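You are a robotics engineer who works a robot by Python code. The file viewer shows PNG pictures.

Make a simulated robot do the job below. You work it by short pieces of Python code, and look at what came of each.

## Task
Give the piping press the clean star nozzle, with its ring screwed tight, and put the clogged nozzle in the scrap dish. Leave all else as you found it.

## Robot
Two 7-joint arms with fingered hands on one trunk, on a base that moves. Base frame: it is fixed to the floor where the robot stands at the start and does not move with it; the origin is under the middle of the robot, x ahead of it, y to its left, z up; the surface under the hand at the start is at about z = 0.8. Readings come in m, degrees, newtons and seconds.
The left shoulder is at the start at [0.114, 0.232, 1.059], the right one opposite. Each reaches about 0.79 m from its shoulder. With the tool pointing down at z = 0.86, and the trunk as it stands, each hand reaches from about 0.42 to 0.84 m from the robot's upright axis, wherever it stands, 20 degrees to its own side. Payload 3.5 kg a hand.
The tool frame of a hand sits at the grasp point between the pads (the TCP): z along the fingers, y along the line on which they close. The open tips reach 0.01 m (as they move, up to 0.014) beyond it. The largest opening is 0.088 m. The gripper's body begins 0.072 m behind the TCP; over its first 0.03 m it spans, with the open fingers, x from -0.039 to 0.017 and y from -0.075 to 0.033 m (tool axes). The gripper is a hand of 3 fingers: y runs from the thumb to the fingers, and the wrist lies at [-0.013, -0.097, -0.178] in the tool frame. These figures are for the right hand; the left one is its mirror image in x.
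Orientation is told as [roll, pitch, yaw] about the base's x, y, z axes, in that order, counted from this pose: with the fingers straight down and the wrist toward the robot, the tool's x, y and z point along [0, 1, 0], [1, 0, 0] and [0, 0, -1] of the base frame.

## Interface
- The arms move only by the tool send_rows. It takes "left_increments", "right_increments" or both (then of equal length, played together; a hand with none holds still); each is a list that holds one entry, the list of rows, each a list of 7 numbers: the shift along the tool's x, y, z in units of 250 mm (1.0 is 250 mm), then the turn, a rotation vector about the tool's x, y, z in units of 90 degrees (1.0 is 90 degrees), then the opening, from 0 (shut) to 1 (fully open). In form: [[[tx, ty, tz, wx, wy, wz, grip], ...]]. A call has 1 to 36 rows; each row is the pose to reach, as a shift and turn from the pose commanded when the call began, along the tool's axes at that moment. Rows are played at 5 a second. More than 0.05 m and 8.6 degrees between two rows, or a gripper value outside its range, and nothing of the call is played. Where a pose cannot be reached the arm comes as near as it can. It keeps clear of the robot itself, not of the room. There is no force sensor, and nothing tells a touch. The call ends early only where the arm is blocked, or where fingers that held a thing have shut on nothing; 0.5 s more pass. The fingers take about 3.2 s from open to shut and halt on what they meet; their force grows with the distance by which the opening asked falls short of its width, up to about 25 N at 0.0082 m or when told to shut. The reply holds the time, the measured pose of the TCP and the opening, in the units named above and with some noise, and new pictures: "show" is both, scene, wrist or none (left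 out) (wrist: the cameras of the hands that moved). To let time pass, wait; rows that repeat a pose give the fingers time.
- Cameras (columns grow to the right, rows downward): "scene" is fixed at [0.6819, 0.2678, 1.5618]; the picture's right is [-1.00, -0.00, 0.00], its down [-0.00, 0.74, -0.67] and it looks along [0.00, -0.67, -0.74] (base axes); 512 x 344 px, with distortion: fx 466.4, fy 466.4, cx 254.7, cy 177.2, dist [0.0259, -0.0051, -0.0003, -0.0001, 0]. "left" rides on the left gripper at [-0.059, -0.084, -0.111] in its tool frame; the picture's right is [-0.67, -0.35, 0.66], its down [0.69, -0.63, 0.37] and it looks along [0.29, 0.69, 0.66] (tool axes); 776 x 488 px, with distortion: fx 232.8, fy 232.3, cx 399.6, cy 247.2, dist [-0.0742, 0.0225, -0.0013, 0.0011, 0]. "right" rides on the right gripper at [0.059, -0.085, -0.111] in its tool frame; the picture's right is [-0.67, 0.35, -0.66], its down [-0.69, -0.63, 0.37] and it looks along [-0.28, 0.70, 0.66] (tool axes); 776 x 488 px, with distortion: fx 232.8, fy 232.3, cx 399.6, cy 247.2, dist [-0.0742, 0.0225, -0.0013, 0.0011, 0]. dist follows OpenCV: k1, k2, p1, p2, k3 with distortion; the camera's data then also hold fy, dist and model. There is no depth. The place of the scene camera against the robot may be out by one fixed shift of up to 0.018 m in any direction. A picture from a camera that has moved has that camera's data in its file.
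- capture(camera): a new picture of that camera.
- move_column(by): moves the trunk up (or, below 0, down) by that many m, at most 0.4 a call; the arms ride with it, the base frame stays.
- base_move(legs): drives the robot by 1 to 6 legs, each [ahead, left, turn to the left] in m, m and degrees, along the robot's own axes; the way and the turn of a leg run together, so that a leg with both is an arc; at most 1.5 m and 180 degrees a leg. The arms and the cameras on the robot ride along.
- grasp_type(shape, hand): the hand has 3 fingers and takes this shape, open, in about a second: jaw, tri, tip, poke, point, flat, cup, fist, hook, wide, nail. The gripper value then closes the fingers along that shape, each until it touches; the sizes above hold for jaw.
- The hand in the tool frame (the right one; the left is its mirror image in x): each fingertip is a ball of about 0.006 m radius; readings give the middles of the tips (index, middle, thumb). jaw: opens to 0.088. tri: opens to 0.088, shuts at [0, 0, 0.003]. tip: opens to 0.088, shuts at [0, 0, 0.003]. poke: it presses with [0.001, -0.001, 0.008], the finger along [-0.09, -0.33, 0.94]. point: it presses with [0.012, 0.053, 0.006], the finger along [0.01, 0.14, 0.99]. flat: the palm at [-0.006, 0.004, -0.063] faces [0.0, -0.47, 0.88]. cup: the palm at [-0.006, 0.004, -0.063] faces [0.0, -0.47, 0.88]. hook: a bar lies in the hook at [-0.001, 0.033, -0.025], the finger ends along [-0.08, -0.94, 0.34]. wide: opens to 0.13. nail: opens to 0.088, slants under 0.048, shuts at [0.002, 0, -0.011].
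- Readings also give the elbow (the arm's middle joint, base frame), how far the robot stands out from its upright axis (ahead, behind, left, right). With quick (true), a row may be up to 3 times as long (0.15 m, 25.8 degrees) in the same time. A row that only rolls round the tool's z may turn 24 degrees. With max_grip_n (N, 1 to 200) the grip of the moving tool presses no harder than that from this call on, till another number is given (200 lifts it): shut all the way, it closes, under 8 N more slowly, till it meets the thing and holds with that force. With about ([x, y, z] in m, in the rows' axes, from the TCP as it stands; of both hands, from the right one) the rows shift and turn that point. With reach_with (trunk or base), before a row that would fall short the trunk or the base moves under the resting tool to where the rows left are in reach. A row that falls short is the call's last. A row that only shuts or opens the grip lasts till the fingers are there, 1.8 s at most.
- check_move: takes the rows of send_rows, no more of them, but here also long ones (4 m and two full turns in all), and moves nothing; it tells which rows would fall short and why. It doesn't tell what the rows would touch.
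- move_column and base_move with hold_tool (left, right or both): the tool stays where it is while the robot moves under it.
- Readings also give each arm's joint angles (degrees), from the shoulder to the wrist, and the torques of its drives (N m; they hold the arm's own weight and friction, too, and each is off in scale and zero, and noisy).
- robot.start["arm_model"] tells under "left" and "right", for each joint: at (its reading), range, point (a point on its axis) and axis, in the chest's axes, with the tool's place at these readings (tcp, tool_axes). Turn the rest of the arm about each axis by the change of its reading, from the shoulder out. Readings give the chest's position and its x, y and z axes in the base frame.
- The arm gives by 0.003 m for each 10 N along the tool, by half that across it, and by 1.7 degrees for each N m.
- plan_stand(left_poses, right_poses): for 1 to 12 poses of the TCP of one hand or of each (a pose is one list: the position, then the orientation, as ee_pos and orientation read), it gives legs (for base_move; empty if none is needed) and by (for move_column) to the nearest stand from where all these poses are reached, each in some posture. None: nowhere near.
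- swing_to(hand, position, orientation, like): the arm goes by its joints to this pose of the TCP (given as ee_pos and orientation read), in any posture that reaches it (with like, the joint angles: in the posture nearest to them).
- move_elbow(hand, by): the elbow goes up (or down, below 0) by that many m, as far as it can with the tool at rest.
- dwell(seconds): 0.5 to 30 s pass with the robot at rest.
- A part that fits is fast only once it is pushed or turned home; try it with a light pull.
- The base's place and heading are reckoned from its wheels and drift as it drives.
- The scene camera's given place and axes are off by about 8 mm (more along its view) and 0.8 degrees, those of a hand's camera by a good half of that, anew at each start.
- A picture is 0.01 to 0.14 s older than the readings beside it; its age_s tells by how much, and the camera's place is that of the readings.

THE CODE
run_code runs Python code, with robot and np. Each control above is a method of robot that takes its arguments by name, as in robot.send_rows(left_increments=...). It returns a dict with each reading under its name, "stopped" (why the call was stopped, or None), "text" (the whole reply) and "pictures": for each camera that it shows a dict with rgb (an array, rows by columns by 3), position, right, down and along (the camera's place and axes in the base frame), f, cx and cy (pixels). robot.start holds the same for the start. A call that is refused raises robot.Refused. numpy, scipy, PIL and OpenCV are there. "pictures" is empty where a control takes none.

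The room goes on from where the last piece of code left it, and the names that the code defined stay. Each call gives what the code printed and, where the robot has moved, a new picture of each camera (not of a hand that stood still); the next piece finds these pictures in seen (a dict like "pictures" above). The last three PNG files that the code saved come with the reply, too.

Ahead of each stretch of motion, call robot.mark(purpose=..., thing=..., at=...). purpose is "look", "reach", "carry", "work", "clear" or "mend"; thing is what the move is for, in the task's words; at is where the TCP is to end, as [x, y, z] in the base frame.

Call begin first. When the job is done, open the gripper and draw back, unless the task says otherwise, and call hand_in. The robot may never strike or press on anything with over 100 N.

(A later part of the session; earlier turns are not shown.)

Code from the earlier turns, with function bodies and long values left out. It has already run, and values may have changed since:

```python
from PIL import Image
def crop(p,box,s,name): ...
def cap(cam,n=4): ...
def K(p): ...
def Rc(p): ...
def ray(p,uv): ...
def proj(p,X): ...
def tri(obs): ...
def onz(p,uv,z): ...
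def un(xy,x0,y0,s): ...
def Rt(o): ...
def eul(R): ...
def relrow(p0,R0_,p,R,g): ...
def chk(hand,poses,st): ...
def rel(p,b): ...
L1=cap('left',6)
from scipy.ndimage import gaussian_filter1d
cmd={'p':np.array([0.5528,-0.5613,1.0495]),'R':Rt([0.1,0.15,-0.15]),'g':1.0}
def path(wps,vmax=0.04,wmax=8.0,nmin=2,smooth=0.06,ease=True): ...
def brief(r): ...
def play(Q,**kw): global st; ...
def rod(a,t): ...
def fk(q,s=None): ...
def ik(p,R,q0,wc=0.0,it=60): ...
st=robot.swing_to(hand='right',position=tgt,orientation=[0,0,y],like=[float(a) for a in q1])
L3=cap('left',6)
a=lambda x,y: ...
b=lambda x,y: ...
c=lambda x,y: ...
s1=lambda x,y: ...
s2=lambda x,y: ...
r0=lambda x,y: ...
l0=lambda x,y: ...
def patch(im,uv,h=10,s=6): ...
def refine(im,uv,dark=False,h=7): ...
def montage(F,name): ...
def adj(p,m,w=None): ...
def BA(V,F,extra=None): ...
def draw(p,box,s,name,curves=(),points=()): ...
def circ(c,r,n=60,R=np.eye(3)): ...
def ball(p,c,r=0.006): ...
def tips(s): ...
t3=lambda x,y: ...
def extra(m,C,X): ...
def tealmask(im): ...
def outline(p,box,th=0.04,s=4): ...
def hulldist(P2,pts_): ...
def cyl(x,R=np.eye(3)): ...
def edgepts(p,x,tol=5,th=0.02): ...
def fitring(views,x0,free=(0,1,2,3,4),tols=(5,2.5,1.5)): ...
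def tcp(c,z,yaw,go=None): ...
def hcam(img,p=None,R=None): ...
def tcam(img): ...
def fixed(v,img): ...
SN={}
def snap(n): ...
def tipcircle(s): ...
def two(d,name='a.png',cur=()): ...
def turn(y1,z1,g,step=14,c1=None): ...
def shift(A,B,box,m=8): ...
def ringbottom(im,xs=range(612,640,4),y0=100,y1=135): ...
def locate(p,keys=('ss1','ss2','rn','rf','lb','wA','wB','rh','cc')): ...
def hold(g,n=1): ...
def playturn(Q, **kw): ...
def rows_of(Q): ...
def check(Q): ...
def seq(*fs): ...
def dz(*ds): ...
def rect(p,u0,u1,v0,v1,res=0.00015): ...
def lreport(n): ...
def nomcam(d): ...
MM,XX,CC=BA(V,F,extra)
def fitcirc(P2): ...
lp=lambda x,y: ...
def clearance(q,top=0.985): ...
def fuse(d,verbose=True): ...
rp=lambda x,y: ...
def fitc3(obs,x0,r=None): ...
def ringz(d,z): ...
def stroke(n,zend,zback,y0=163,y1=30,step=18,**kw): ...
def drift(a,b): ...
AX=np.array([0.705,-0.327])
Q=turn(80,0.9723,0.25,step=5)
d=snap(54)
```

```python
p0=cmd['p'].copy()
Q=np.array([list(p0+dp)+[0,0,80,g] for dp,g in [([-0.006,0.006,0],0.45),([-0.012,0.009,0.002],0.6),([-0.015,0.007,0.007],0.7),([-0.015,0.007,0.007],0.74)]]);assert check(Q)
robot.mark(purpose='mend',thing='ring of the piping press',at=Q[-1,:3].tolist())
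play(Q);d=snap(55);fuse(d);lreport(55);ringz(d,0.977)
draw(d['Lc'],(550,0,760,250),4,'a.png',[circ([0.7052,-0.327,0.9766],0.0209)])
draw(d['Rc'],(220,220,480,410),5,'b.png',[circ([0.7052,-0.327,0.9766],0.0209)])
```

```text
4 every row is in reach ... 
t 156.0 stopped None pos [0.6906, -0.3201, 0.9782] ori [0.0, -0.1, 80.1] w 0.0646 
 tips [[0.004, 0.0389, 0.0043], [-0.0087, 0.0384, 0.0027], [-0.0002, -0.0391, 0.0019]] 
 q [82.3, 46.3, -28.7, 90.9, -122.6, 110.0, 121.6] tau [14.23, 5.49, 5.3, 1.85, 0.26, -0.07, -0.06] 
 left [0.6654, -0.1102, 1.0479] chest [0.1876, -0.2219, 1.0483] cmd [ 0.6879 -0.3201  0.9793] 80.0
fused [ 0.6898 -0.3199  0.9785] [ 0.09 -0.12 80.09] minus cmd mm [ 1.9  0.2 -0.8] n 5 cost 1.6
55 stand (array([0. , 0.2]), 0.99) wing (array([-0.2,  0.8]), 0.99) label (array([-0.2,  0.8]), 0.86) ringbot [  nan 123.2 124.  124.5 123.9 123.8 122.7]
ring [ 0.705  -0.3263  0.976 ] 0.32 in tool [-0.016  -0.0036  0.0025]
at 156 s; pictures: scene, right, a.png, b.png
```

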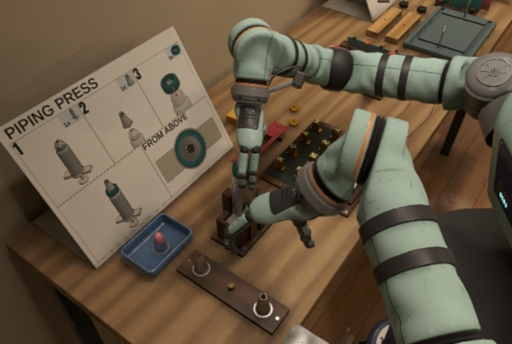

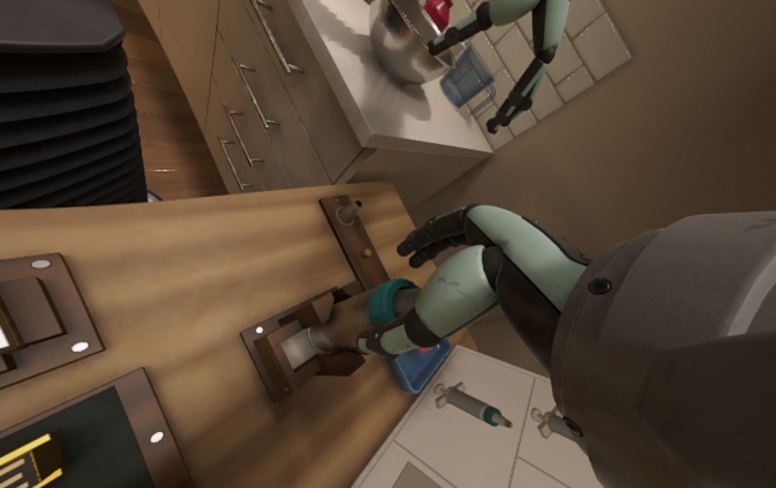

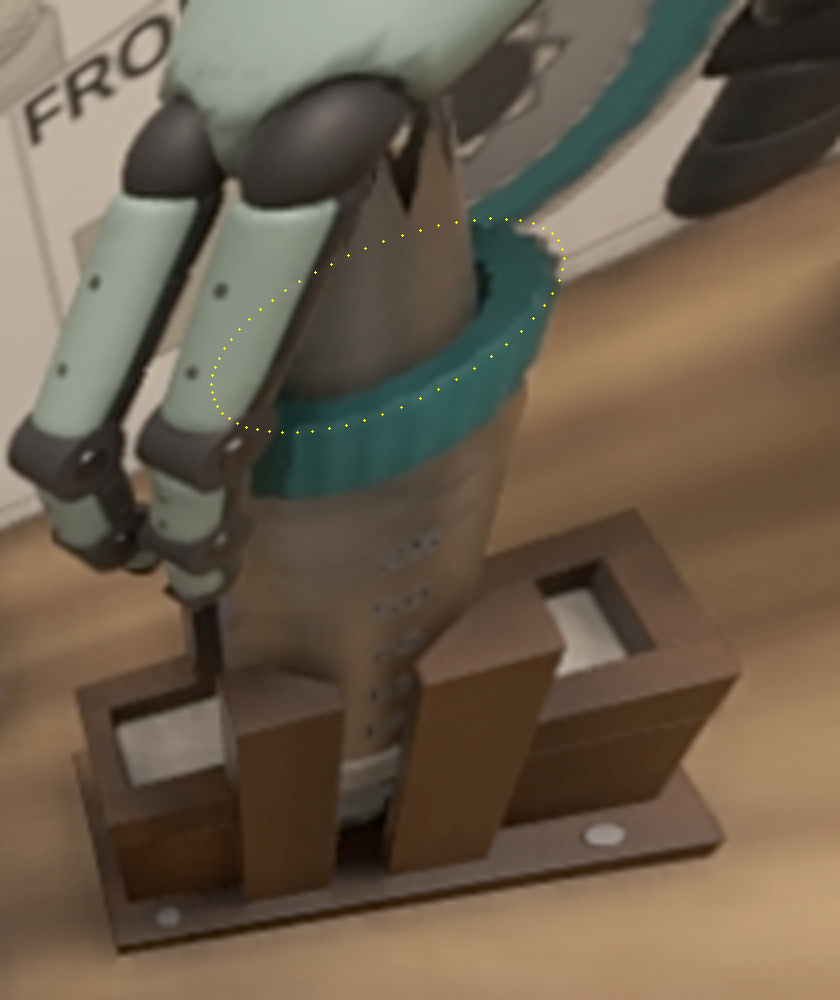

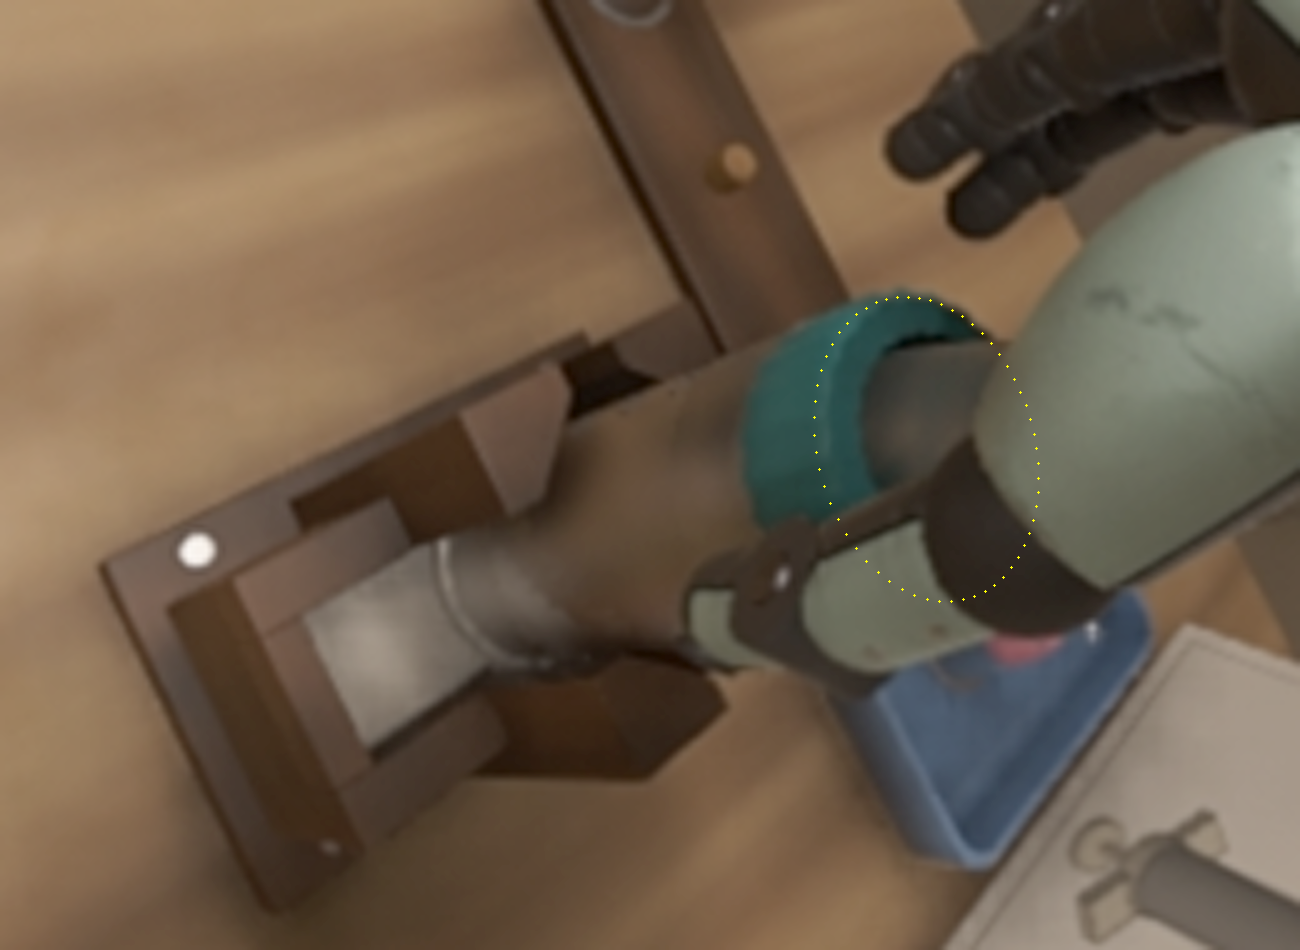

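```python
from scipy.ndimage import map_coordinates
def ribs(d,N=None,z=0.9766):
    p=fixed('L1',d['L']);xr,e=fitring([p],[*AX,z,0.0158,0.0209],free=(0,1),tols=(4,2,1.2))
    th=np.radians(np.arange(75,185,0.5));I=0;M=1
    g=p['rgb'][...,1].astype(float);tm=tealmask(p['rgb'])
    for h in (0.005,0.007,0.009,0.011,0.013):
        uv=proj(p,xr[:3]+np.c_[0.0205*np.cos(th),0.0205*np.sin(th),-h+0*th])
        I=I+map_coordinates(g,uv.T[::-1],order=3);M=M*(map_coordinates(tm,uv.T[::-1],order=1)>0.12)
    I=np.log(I);M=(gaussian_filter1d(M.astype(float),4)>0.95)*1.
    I=(I-gaussian_filter1d(I*M,14)/(gaussian_filter1d(M,14)+1e-6))*M
    if N is None: return [(n,round(abs((I*np.exp(1j*n*th)).sum()),2)) for n in range(20,44,2)]
    c_=(I*np.exp(1j*N*th)).sum();return round(np.degrees(np.angle(c_))/N%(360/N),1),round(abs(c_)/max(M.sum(),1),3),int(M.sum()),xr[:2]
for n in (4,47,51,55): print(n,ribs(SN[n]))
for N in (28,30,32):
    print(N,[(n,)+ribs(SN[n],N)[:3] for n in (4,5,45,46,47,48,49,50,51,52,53,55)])
```

```text
4 [(20, np.float64(3.91)), (22, np.float64(4.33)), (24, np.float64(2.94)), (26, np.float64(1.24)), (28, np.float64(0.36)), (30, np.float64(0.46)), (32, np.float64(0.39)), (34, np.float64(0.36)), (36, np.float64(0.41)), (38, np.float64(0.11)), (40, np.float64(0.37)), (42, np.float64(0.17))]
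47 [(20, np.float64(1.64)), (22, np.float64(4.14)), (24, np.float64(3.11)), (26, np.float64(0.74)), (28, np.float64(0.36)), (30, np.float64(0.29)), (32, np.float64(0.29)), (34, np.float64(0.13)), (36, np.float64(0.24)), (38, np.float64(0.17)), (40, np.float64(0.12)), (42, np.float64(0.27))]
51 [(20, np.float64(1.48)), (22, np.float64(3.62)), (24, np.float64(3.19)), (26, np.float64(1.33)), (28, np.float64(0.3)), (30, np.float64(0.09)), (32, np.float64(0.08)), (34, np.float64(0.14)), (36, np.float64(0.07)), (38, np.float64(0.12)), (40, np.float64(0.18)), (42, np.float64(0.16))]
55 [(20, np.float64(2.84)), (22, np.float64(5.54)), (24, np.float64(5.94)), (26, np.float64(3.7)), (28, np.float64(2.25)), (30, np.float64(2.06)), (32, np.float64(1.75)), (34, np.float64(1.74)), (36, np.float64(1.59)), (38, np.float64(1.34)), (40, np.float64(1.08)), (42, np.float64(0.95))]
28 [(4, np.float64(4.8), np.float64(0.002), 171), (5, np.float64(6.4), np.float64(0.003), 139), (45, np.float64(3.4), np.float64(0.001), 212), (46, np.float64(9.8), np.float64(0.003), 172), (47, np.float64(4.7), np.float64(0.002), 212), (48, np.float64(7.4), np.float64(0.004), 165), (49, np.float64(8.2), np.float64(0.005), 110), (50, np.float64(2.7), np.float64(0.003), 190), (51, np.float64(6.7), np.float64(0.001), 220), (52, np.float64(2.9), np.float64(0.012), 46), (53, np.float64(0.8), np.float64(0.009), 87), (55, np.float64(7.1), np.float64(0.013), 169)]
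30 [(4, np.float64(10.9), np.float64(0.003), 171), (5, np.float64(1.7), np.float64(0.002), 139), (45, np.float64(1.1), np.float64(0.001), 212), (46, np.float64(7.7), np.float64(0.004), 172), (47, np.float64(3.8), np.float64(0.001), 212), (48, np.float64(5.7), np.float64(0.006), 165), (49, np.float64(4.3), np.float64(0.003), 110), (50, np.float64(8.6), np.float64(0.005), 190), (51, np.float64(8.9), np.float64(0.0), 220), (52, np.float64(2.2), np.float64(0.012), 46), (53, np.float64(11.0), np.float64(0.003), 87), (55, np.float64(1.4), np.float64(0.012), 169)]
32 [(4, np.float64(6.8), np.float64(0.002), 171), (5, np.float64(9.2), np.float64(0.003), 139), (45, np.float64(8.4), np.float64(0.001), 212), (46, np.float64(6.6), np.float64(0.003), 172), (47, np.float64(2.6), np.float64(0.001), 212), (48, np.float64(3.5), np.float64(0.004), 165), (49, np.float64(0.9), np.float64(0.004), 110), (50, np.float64(1.9), np.float64(0.003), 190), (51, np.float64(5.6), np.float64(0.0), 220), (52, np.float64(1.6), np.float64(0.011), 46), (53, np.float64(5.7), np.float64(0.001), 87), (55, np.float64(7.5), np.float64(0.01), 169)]
at 156 s; pictures: none, as the robot has not moved
```

```python
for N in (22,23):
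    print(N,'pitch',360/N,'expect',(-133)%(360/N),(-102)%(360/N),(-32)%(360/N))
    print('  L3',[float(v) for v in ribs({'L':L3},N)[:3]])
    for n in (4,5,43,45,46,47,48,49,50,51,52,53,55): print('  ',n,[float(v) for v in ribs(SN[n],N,{43:.9797,45:.9785,46:.9785,47:.9775,48:.9775}.get(n,.9766))[:3]])
```

```text
22 pitch 16.363636363636363 expect 14.27272727272727 12.545454545454543 0.7272727272727266
  L3 [1.3, 0.016, 220.0]
   4 [0.3, 0.025, 171.0]
   5 [16.0, 0.021, 139.0]
   43 [2.5, 0.019, 220.0]
   45 [4.3, 0.018, 220.0]
   46 [2.8, 0.019, 170.0]
   47 [7.1, 0.019, 212.0]
   48 [5.7, 0.011, 164.0]
   49 [0.9, 0.013, 110.0]
   50 [6.2, 0.017, 190.0]
   51 [9.2, 0.016, 220.0]
   52 [5.8, 0.005, 46.0]
   53 [7.1, 0.021, 87.0]
   55 [11.2, 0.033, 169.0]
23 pitch 15.652173913043478 expect 7.869565217391306 7.5652173913043494 14.956521739130435
  L3 [6.9, 0.017, 220.0]
   4 [6.2, 0.022, 171.0]
   5 [6.0, 0.018, 139.0]
   43 [7.6, 0.02, 220.0]
   45 [9.5, 0.018, 220.0]
   46 [8.3, 0.022, 170.0]
   47 [12.5, 0.019, 212.0]
   48 [10.3, 0.015, 164.0]
   49 [7.7, 0.013, 110.0]
   50 [11.6, 0.019, 190.0]
   51 [14.4, 0.017, 220.0]
   52 [13.0, 0.007, 46.0]
   53 [13.5, 0.02, 87.0]
   55 [0.4, 0.036, 169.0]
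at 156 s; pictures: none, as the robot has not moved
```

```python
cmd['p']=cmd['p']+[0.0008,0,-0.0005]
GO=np.array([-0.0008,0.0005,0]);AX=np.array([0.705,-0.3267])
Q=path([(tcp(AX,0.9725,64),64,0.6)],nmin=3);assert check(Q)
robot.mark(purpose='mend',thing='ring of the piping press',at=Q[-1,:3].tolist())
play(Q);d=snap(56);fuse(d);lreport(56);xr=ringz(d,0.976);print(ribs(d,24))
two(d,'a.png')
```

```text
4 every row is in reach ... 
t 157.3 stopped None pos [0.7037, -0.3247, 0.9745] ori [0.0, -0.1, 64.2] w 0.0539 
 tips [[0.0042, 0.0323, 0.0038], [-0.0092, 0.0321, 0.0035], [0.0005, -0.0325, 0.0036]] 
 q [79.9, 46.9, -27.3, 94.8, -130.7, 106.6, 137.8] tau [13.29, 4.54, 4.83, 1.25, 0.05, -0.27, -0.03] 
 left [0.6654, -0.1103, 1.0479] chest [0.1875, -0.222, 1.0483] cmd [ 0.7041 -0.3268  0.9725] 64.0
fused [ 0.7042 -0.3261  0.9735] [-0.05 -0.14 64.24] minus cmd mm [0.1 0.7 1. ] n 4 cost 3.7
56 stand (array([-0.4,  0.4]), 0.99) wing (array([-0.2,  0.8]), 0.98) label (array([-0.2,  0.8]), 0.9) ringbot [123.2 124.1 124.5 124.6 124.  123.8 122.8]
ring [ 0.7046 -0.3256  0.9766] 0.37 in tool [-0.0002  0.0006 -0.0031]
(np.float64(5.0), np.float64(0.018), 220, array([ 0.7046, -0.3257]))
at 157 s; pictures: scene, right, a.png
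```

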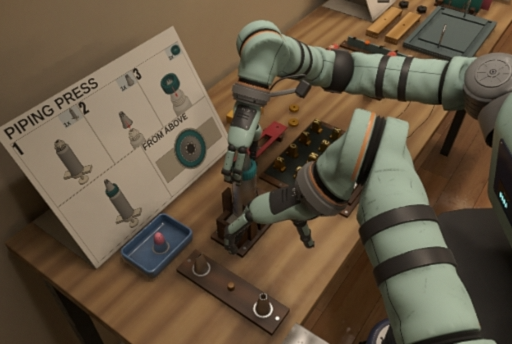

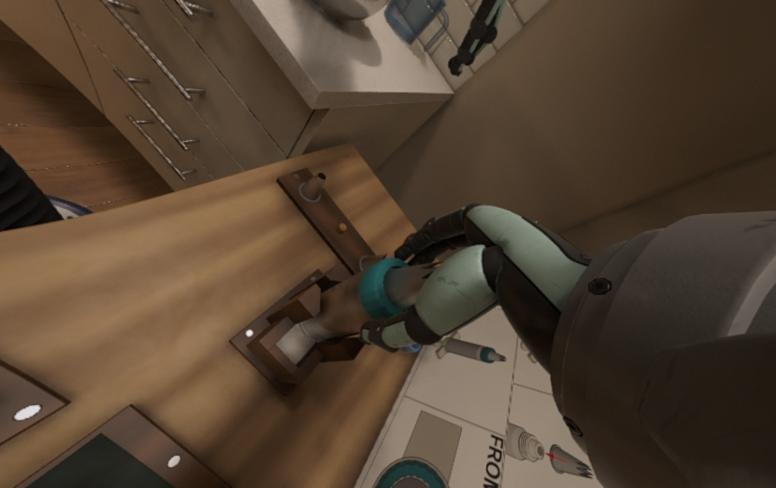

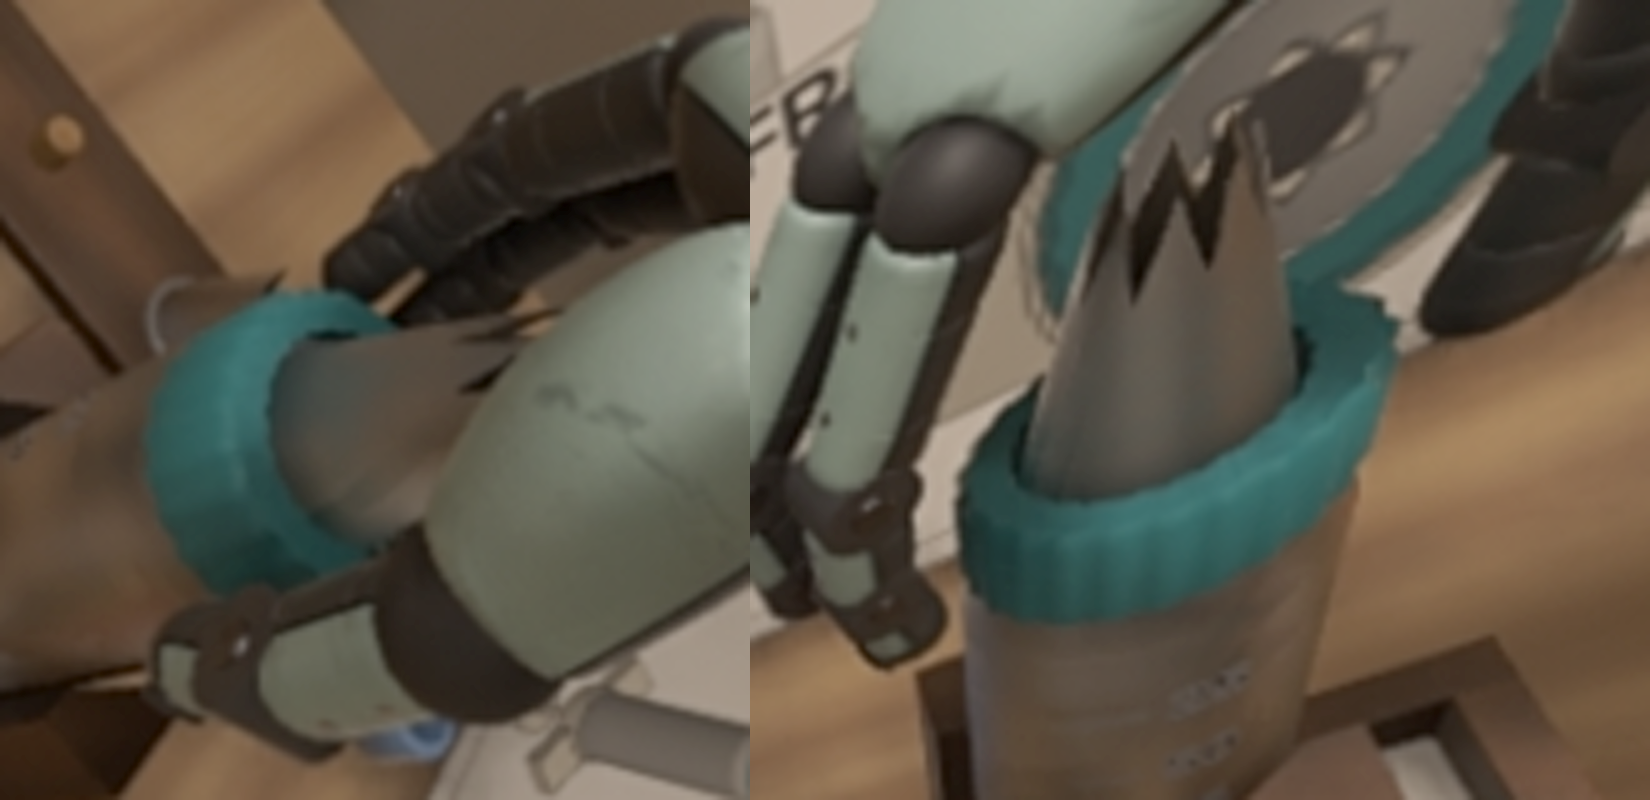

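```python
Q=seq(lambda:hold(0.28),lambda:turn(56,0.9723,0.28,step=4));assert check(Q)
robot.mark(purpose='work',thing='ring of the piping press',at=Q[-1,:3].tolist())
play(Q);d=snap(57);fuse(d);lreport(57);xr=ringz(d,0.976);print(ribs(d,24))
two(d,'a.png')
```

```text
5 every row is in reach ... 
t 159.2 stopped None pos [0.7054, -0.3269, 0.973] ori [0.3, -0.1, 56.4] w 0.0317 
 tips [[0.0054, 0.0239, 0.0034], [-0.0095, 0.0244, 0.0037], [-0.0028, -0.0255, 0.0021]] 
 q [79.3, 47.2, -27.1, 97.7, -135.2, 106.4, 146.6] tau [13.32, 6.17, 5.68, 1.27, -0.01, -0.19, 0.1] 
 left [0.6655, -0.11, 1.0479] chest [0.1877, -0.2218, 1.0483] cmd [ 0.7041 -0.3267  0.9723] 56.0
fused [ 0.7057 -0.3269  0.9723] [ 0.26 -0.1  56.46] minus cmd mm [ 1.6 -0.3 -0. ] n 4 cost 0.5
57 stand (array([0. , 0.2]), 0.99) wing (array([-0.2,  0.8]), 0.97) label (array([-1.4, -0.6]), 0.78) ringbot [121.6 121.8 122.6 122.4 122.  121.7 120.5]
ring [ 0.7064 -0.3271  0.977 ] 0.4 in tool [-0.0006  0.0003 -0.0047]
(np.float64(3.9), np.float64(0.024), 201, array([ 0.7065, -0.3273]))
at 159 s; pictures: scene, right, a.png
```

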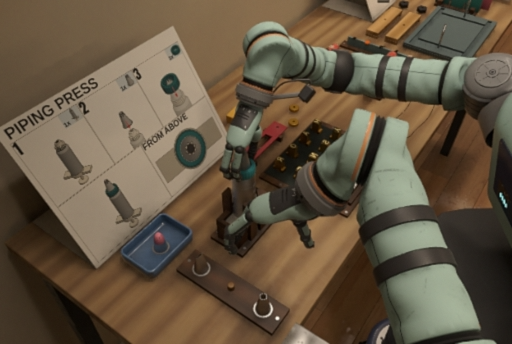

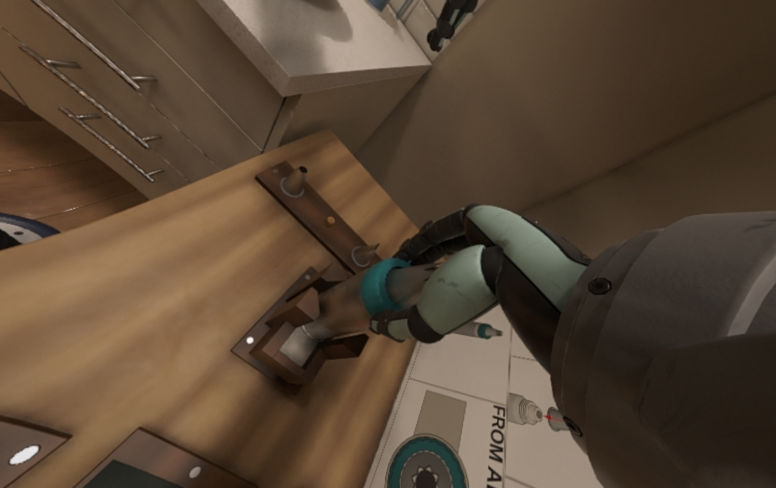

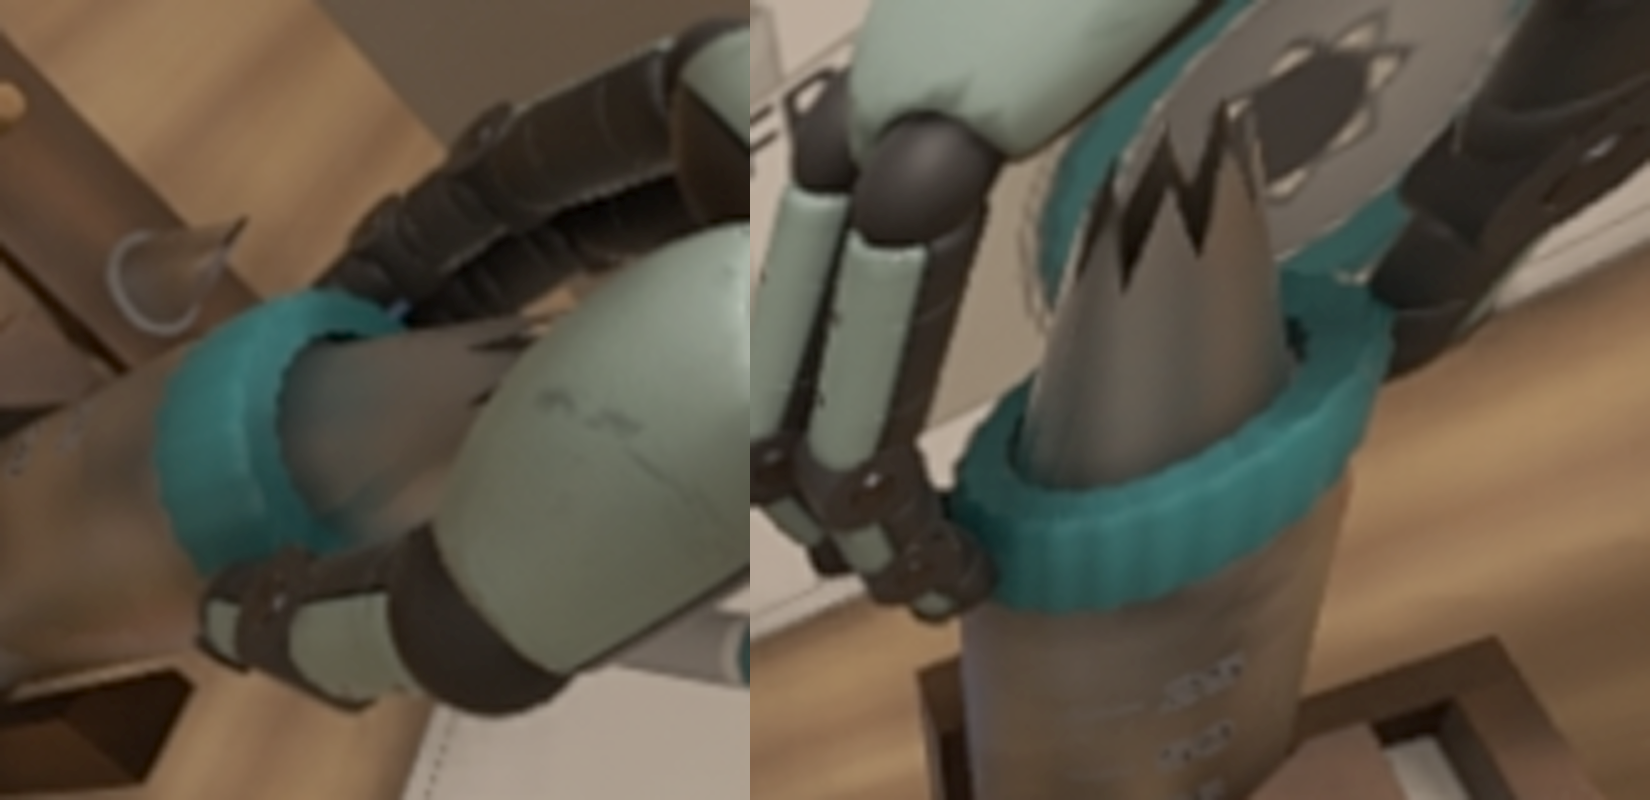

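```python
Q=turn(51,0.9723,0.28,step=4);assert check(Q)
play(Q);d=snap(58);fuse(d);lreport(58);xr=ringz(d,0.976);print(ribs(d,24))
two(d,'a.png')
```

```text
3 every row is in reach ... 
t 160.2 stopped None pos [0.7047, -0.3268, 0.9712] ori [0.2, 0.0, 51.8] w 0.0313 
 tips [[0.006, 0.0228, 0.0028], [-0.0095, 0.0244, 0.0037], [-0.0051, -0.0239, 0.0015]] 
 q [79.2, 47.3, -27.5, 99.4, -138.3, 106.8, 152.0] tau [13.26, 5.15, 4.91, 0.64, -0.2, -0.1, 0.21] 
 left [0.6653, -0.1102, 1.048] chest [0.1873, -0.2219, 1.0484] cmd [ 0.7041 -0.3266  0.9723] 51.0
fused [ 0.705  -0.3263  0.9715] [ 0.22  0.06 51.82] minus cmd mm [ 1.   0.3 -0.8] n 3 cost 0.1
58 stand (array([-0.2,  0.2]), 0.99) wing (array([-0.4,  0.8]), 0.96) label (array([-1.6,  0. ]), 0.86) ringbot [122.4 122.7 123.6 123.  122.9 122.5 121.3]
ring [ 0.7061 -0.3266  0.9765] 0.3 in tool [-0.001   0.0004 -0.005 ]
(np.float64(4.2), np.float64(0.023), 202, array([ 0.7061, -0.3265]))
at 160 s; pictures: scene, right, a.png
```

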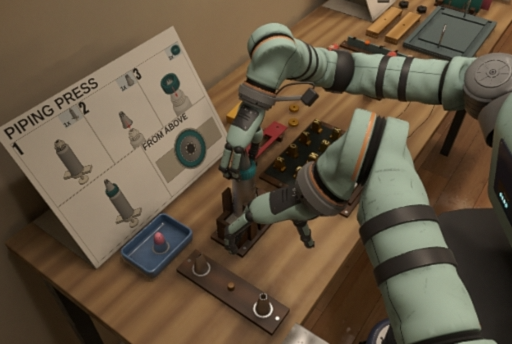

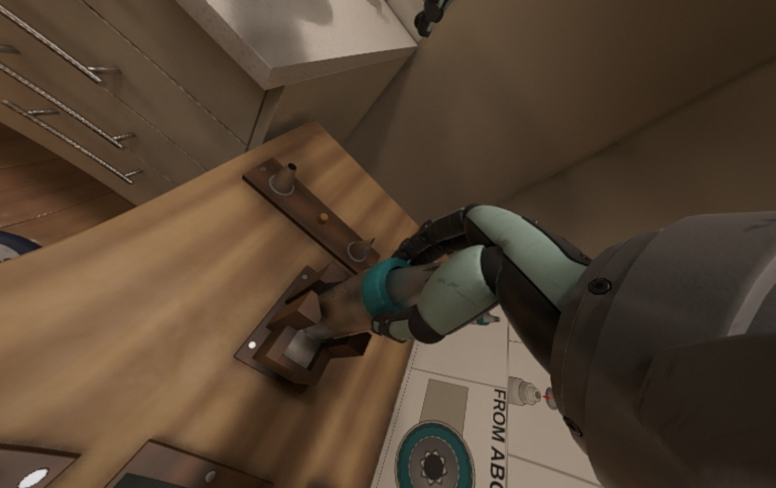

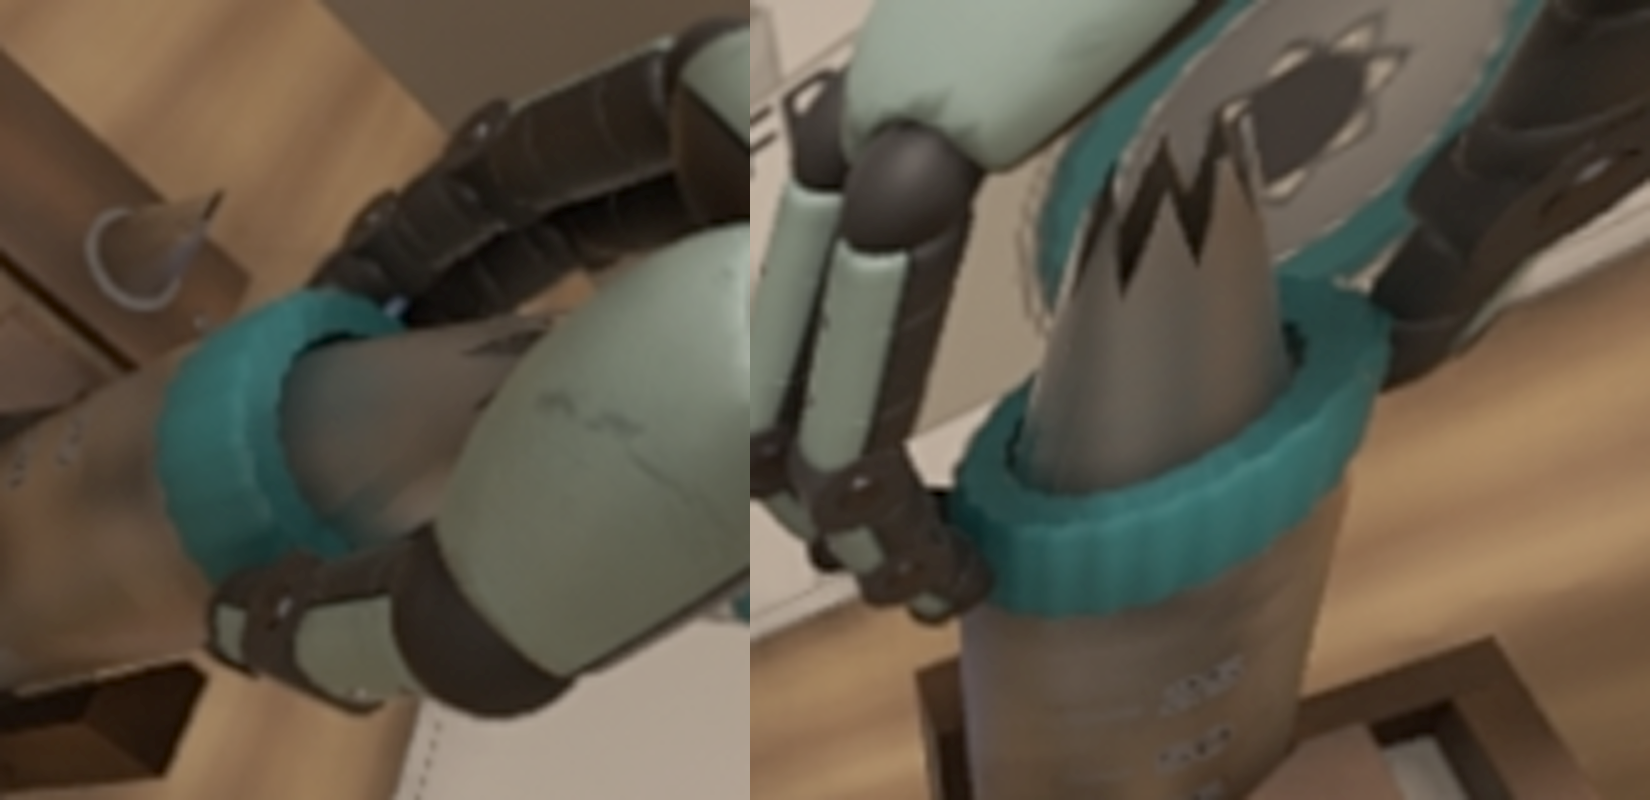

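```python
Q=seq(lambda:hold(0.65),lambda:path([(cmd['p']+[0,0,0.088],51,0.85),([0.635,-0.395,1.07],58,1.0)],smooth=0.08,vmax=0.035));print(Q[:,:3]);assert check(Q)
robot.mark(purpose='clear',thing='piping press',at=Q[-1,:3].tolist())
play(Q);d=snap(59);fuse(d);lreport(59);xr=ringz(d,0.976)
print(fitring([d['Lc']],[*AX,0.9766,0.0158,0.0209],free=(0,1)),fitring([fixed('L1',L3)],[*AX,0.9766,0.0158,0.0209],free=(0,1)))
Image.fromarray(np.hstack([draw(fixed('L1',L1),(450,10,750,350),3,None),draw(d['Lc'],(450,10,750,350),3,None)])).save('a.png')
Image.fromarray(np.hstack([draw(CC['S'],(0,0,450,344),2,None),draw(d['Sc'],(0,0,450,344),2,None)])).save('b.png')
uv=proj(d['Rc'],[*AX,0.98])[0].astype(int);draw(d['Rc'],(uv[0]-70,uv[1]-70,uv[0]+70,uv[1]+70),6,'c.png')
```

```text
[[ 0.7041 -0.3266  0.9723]
 [ 0.7041 -0.3266  0.9886]
 [ 0.7041 -0.3266  1.0212]
 [ 0.7018 -0.3288  1.0508]
 [ 0.6855 -0.345   1.0627]
 [ 0.6626 -0.3676  1.0661]
 [ 0.6442 -0.3859  1.0687]
 [ 0.635  -0.395   1.07  ]]
8 every row is in reach ... 
t 163.3 stopped None pos [0.6351, -0.396, 1.0709] ori [0.1, 0.0, 58.0] w 0.0832 
 tips [[0.0063, 0.0499, 0.0018], [-0.0086, 0.0493, 0.0042], [-0.0004, -0.0496, 0.001]] 
 q [83.2, 61.4, -17.2, 105.5, -124.8, 120.1, 142.9] tau [11.3, 5.05, 4.55, 0.31, 0.04, -0.28, 0.01] 
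 left [0.6654, -0.1106, 1.0479] chest [0.1874, -0.2224, 1.0479] cmd [ 0.635 -0.395  1.07 ] 58.000000000000014
fused [ 0.6349 -0.3959  1.0705] [ 0.1  -0.03 58.09] minus cmd mm [-0.1 -0.9  0.5] n 7 cost 1.1
59 stand (array([-1. ,  0.6]), 0.98) wing (array([-1.,  1.]), 0.98) label (array([-1.8,  1. ]), 0.9) ringbot [124.1 124.1 124.7 124.5 124.3 123.7 122.8]
ring [ 0.7061 -0.326   0.9758] 0.32 in tool [-0.0236  0.0969  0.0947]
(array([ 0.7056, -0.3253,  0.9766,  0.0158,  0.0209]), np.float64(0.31909860941783563)) (array([ 0.7052, -0.3264,  0.9766,  0.0158,  0.0209]), np.float64(0.30406927901196923))
at 163 s; pictures: scene, right, a.png, b.png, c.png
```

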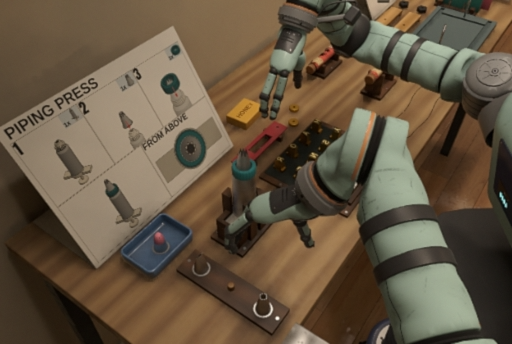

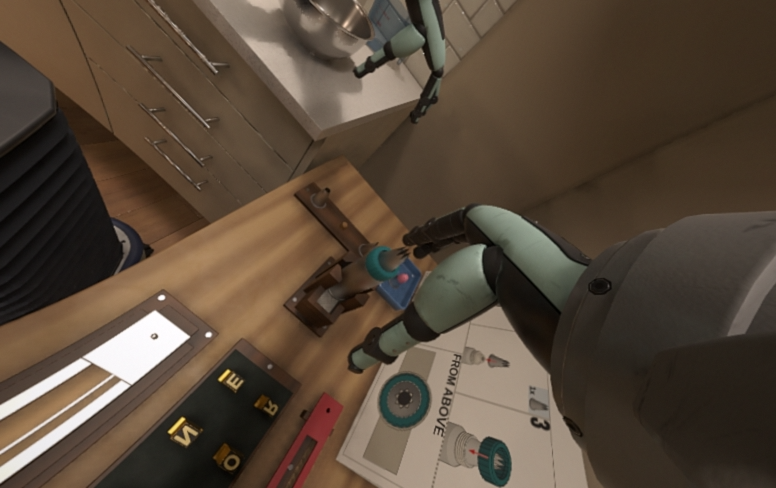

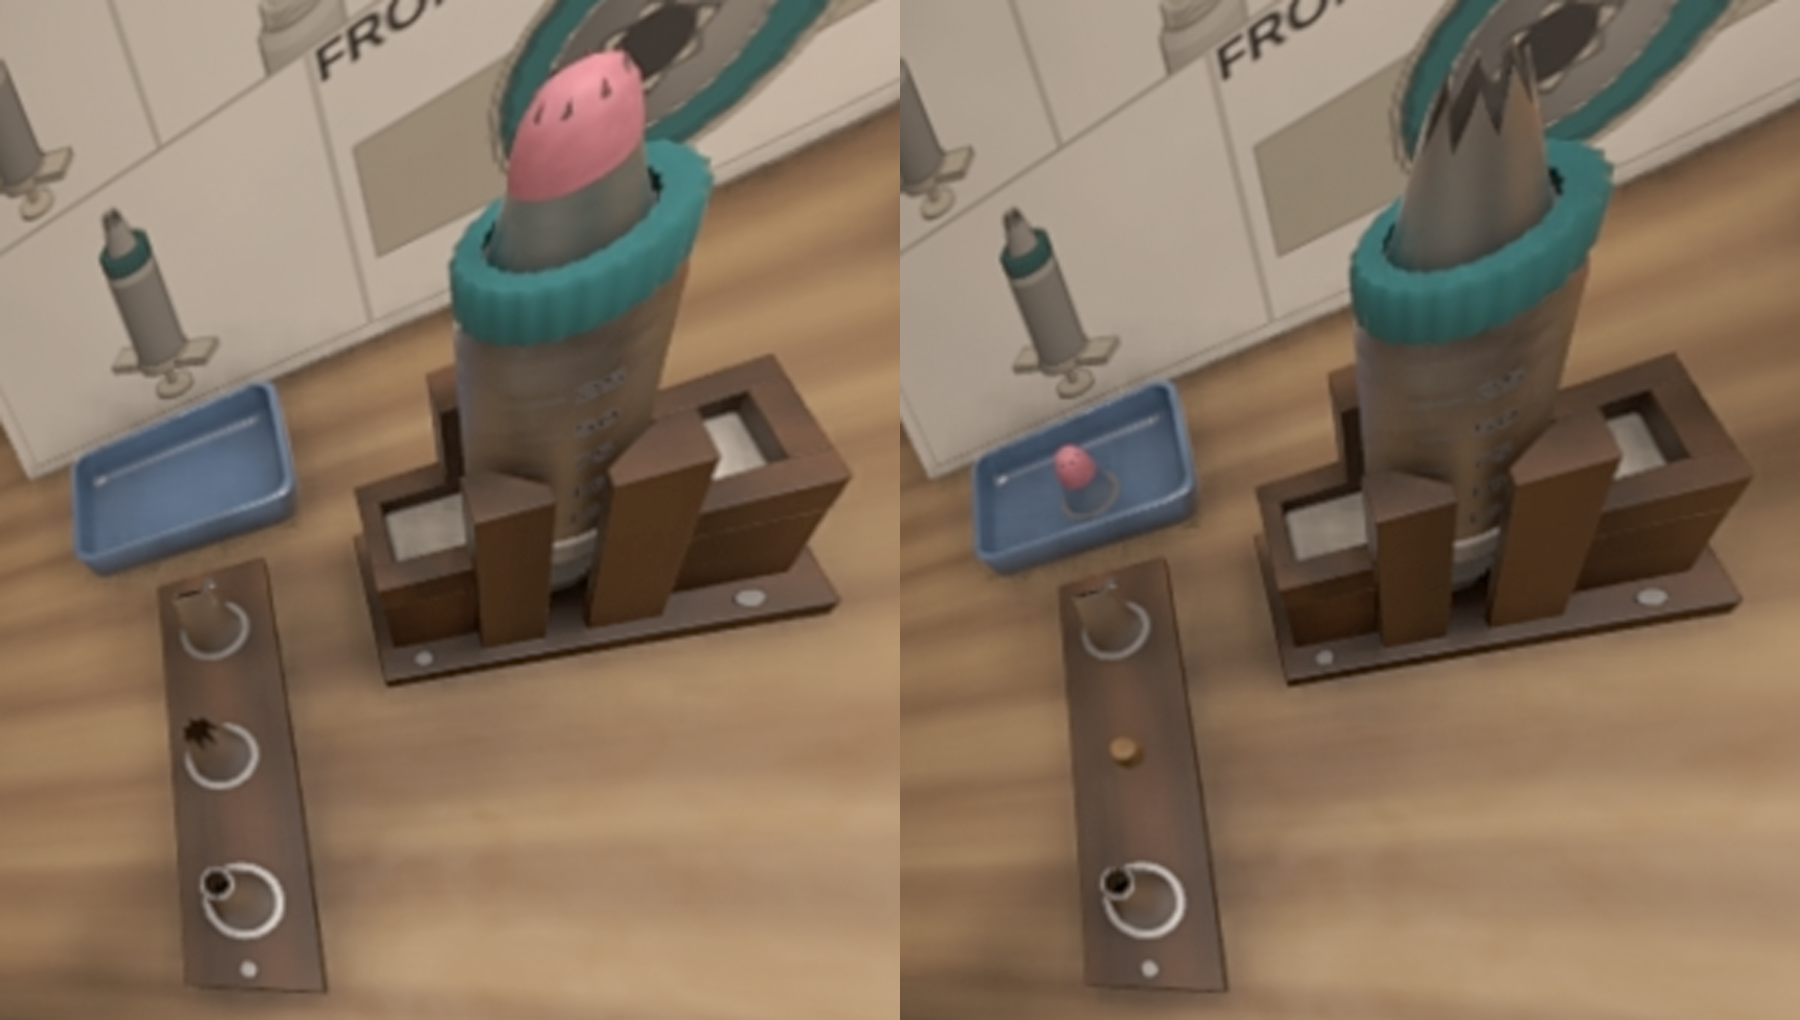

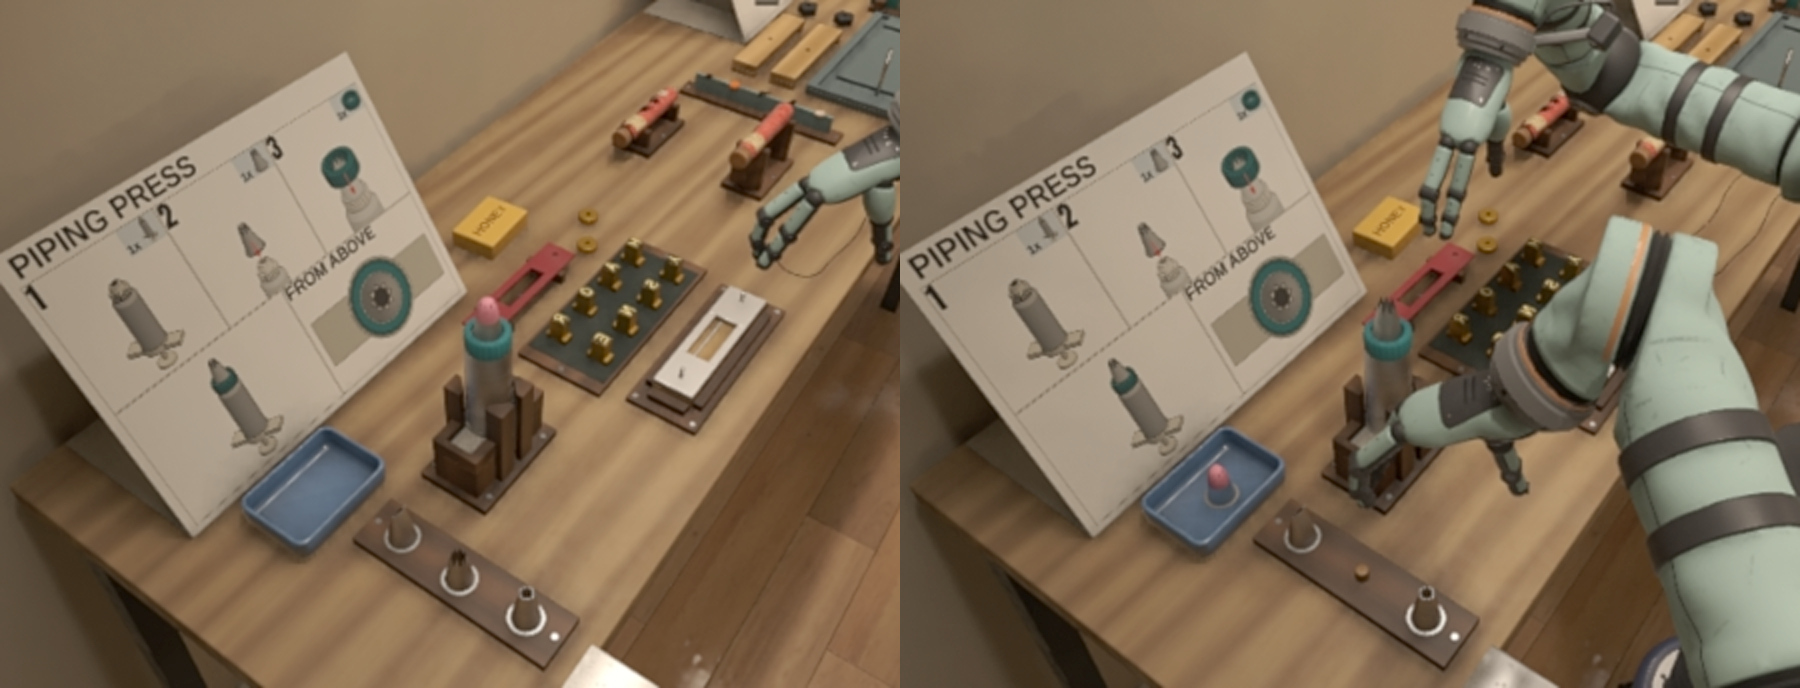

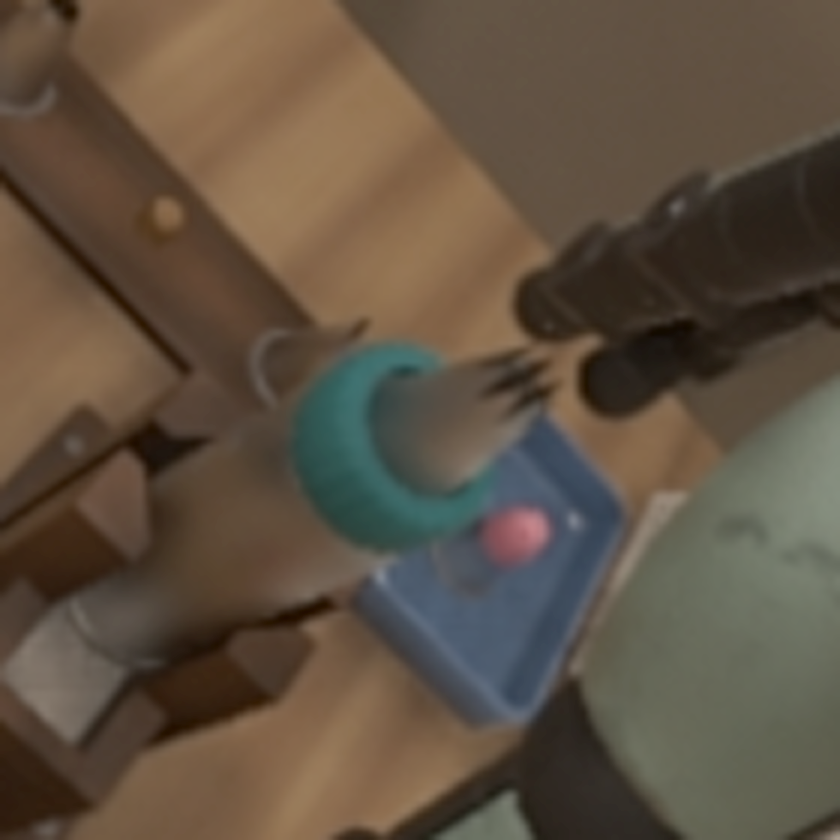

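Request:
hand_in()

```text
Handed in.
```

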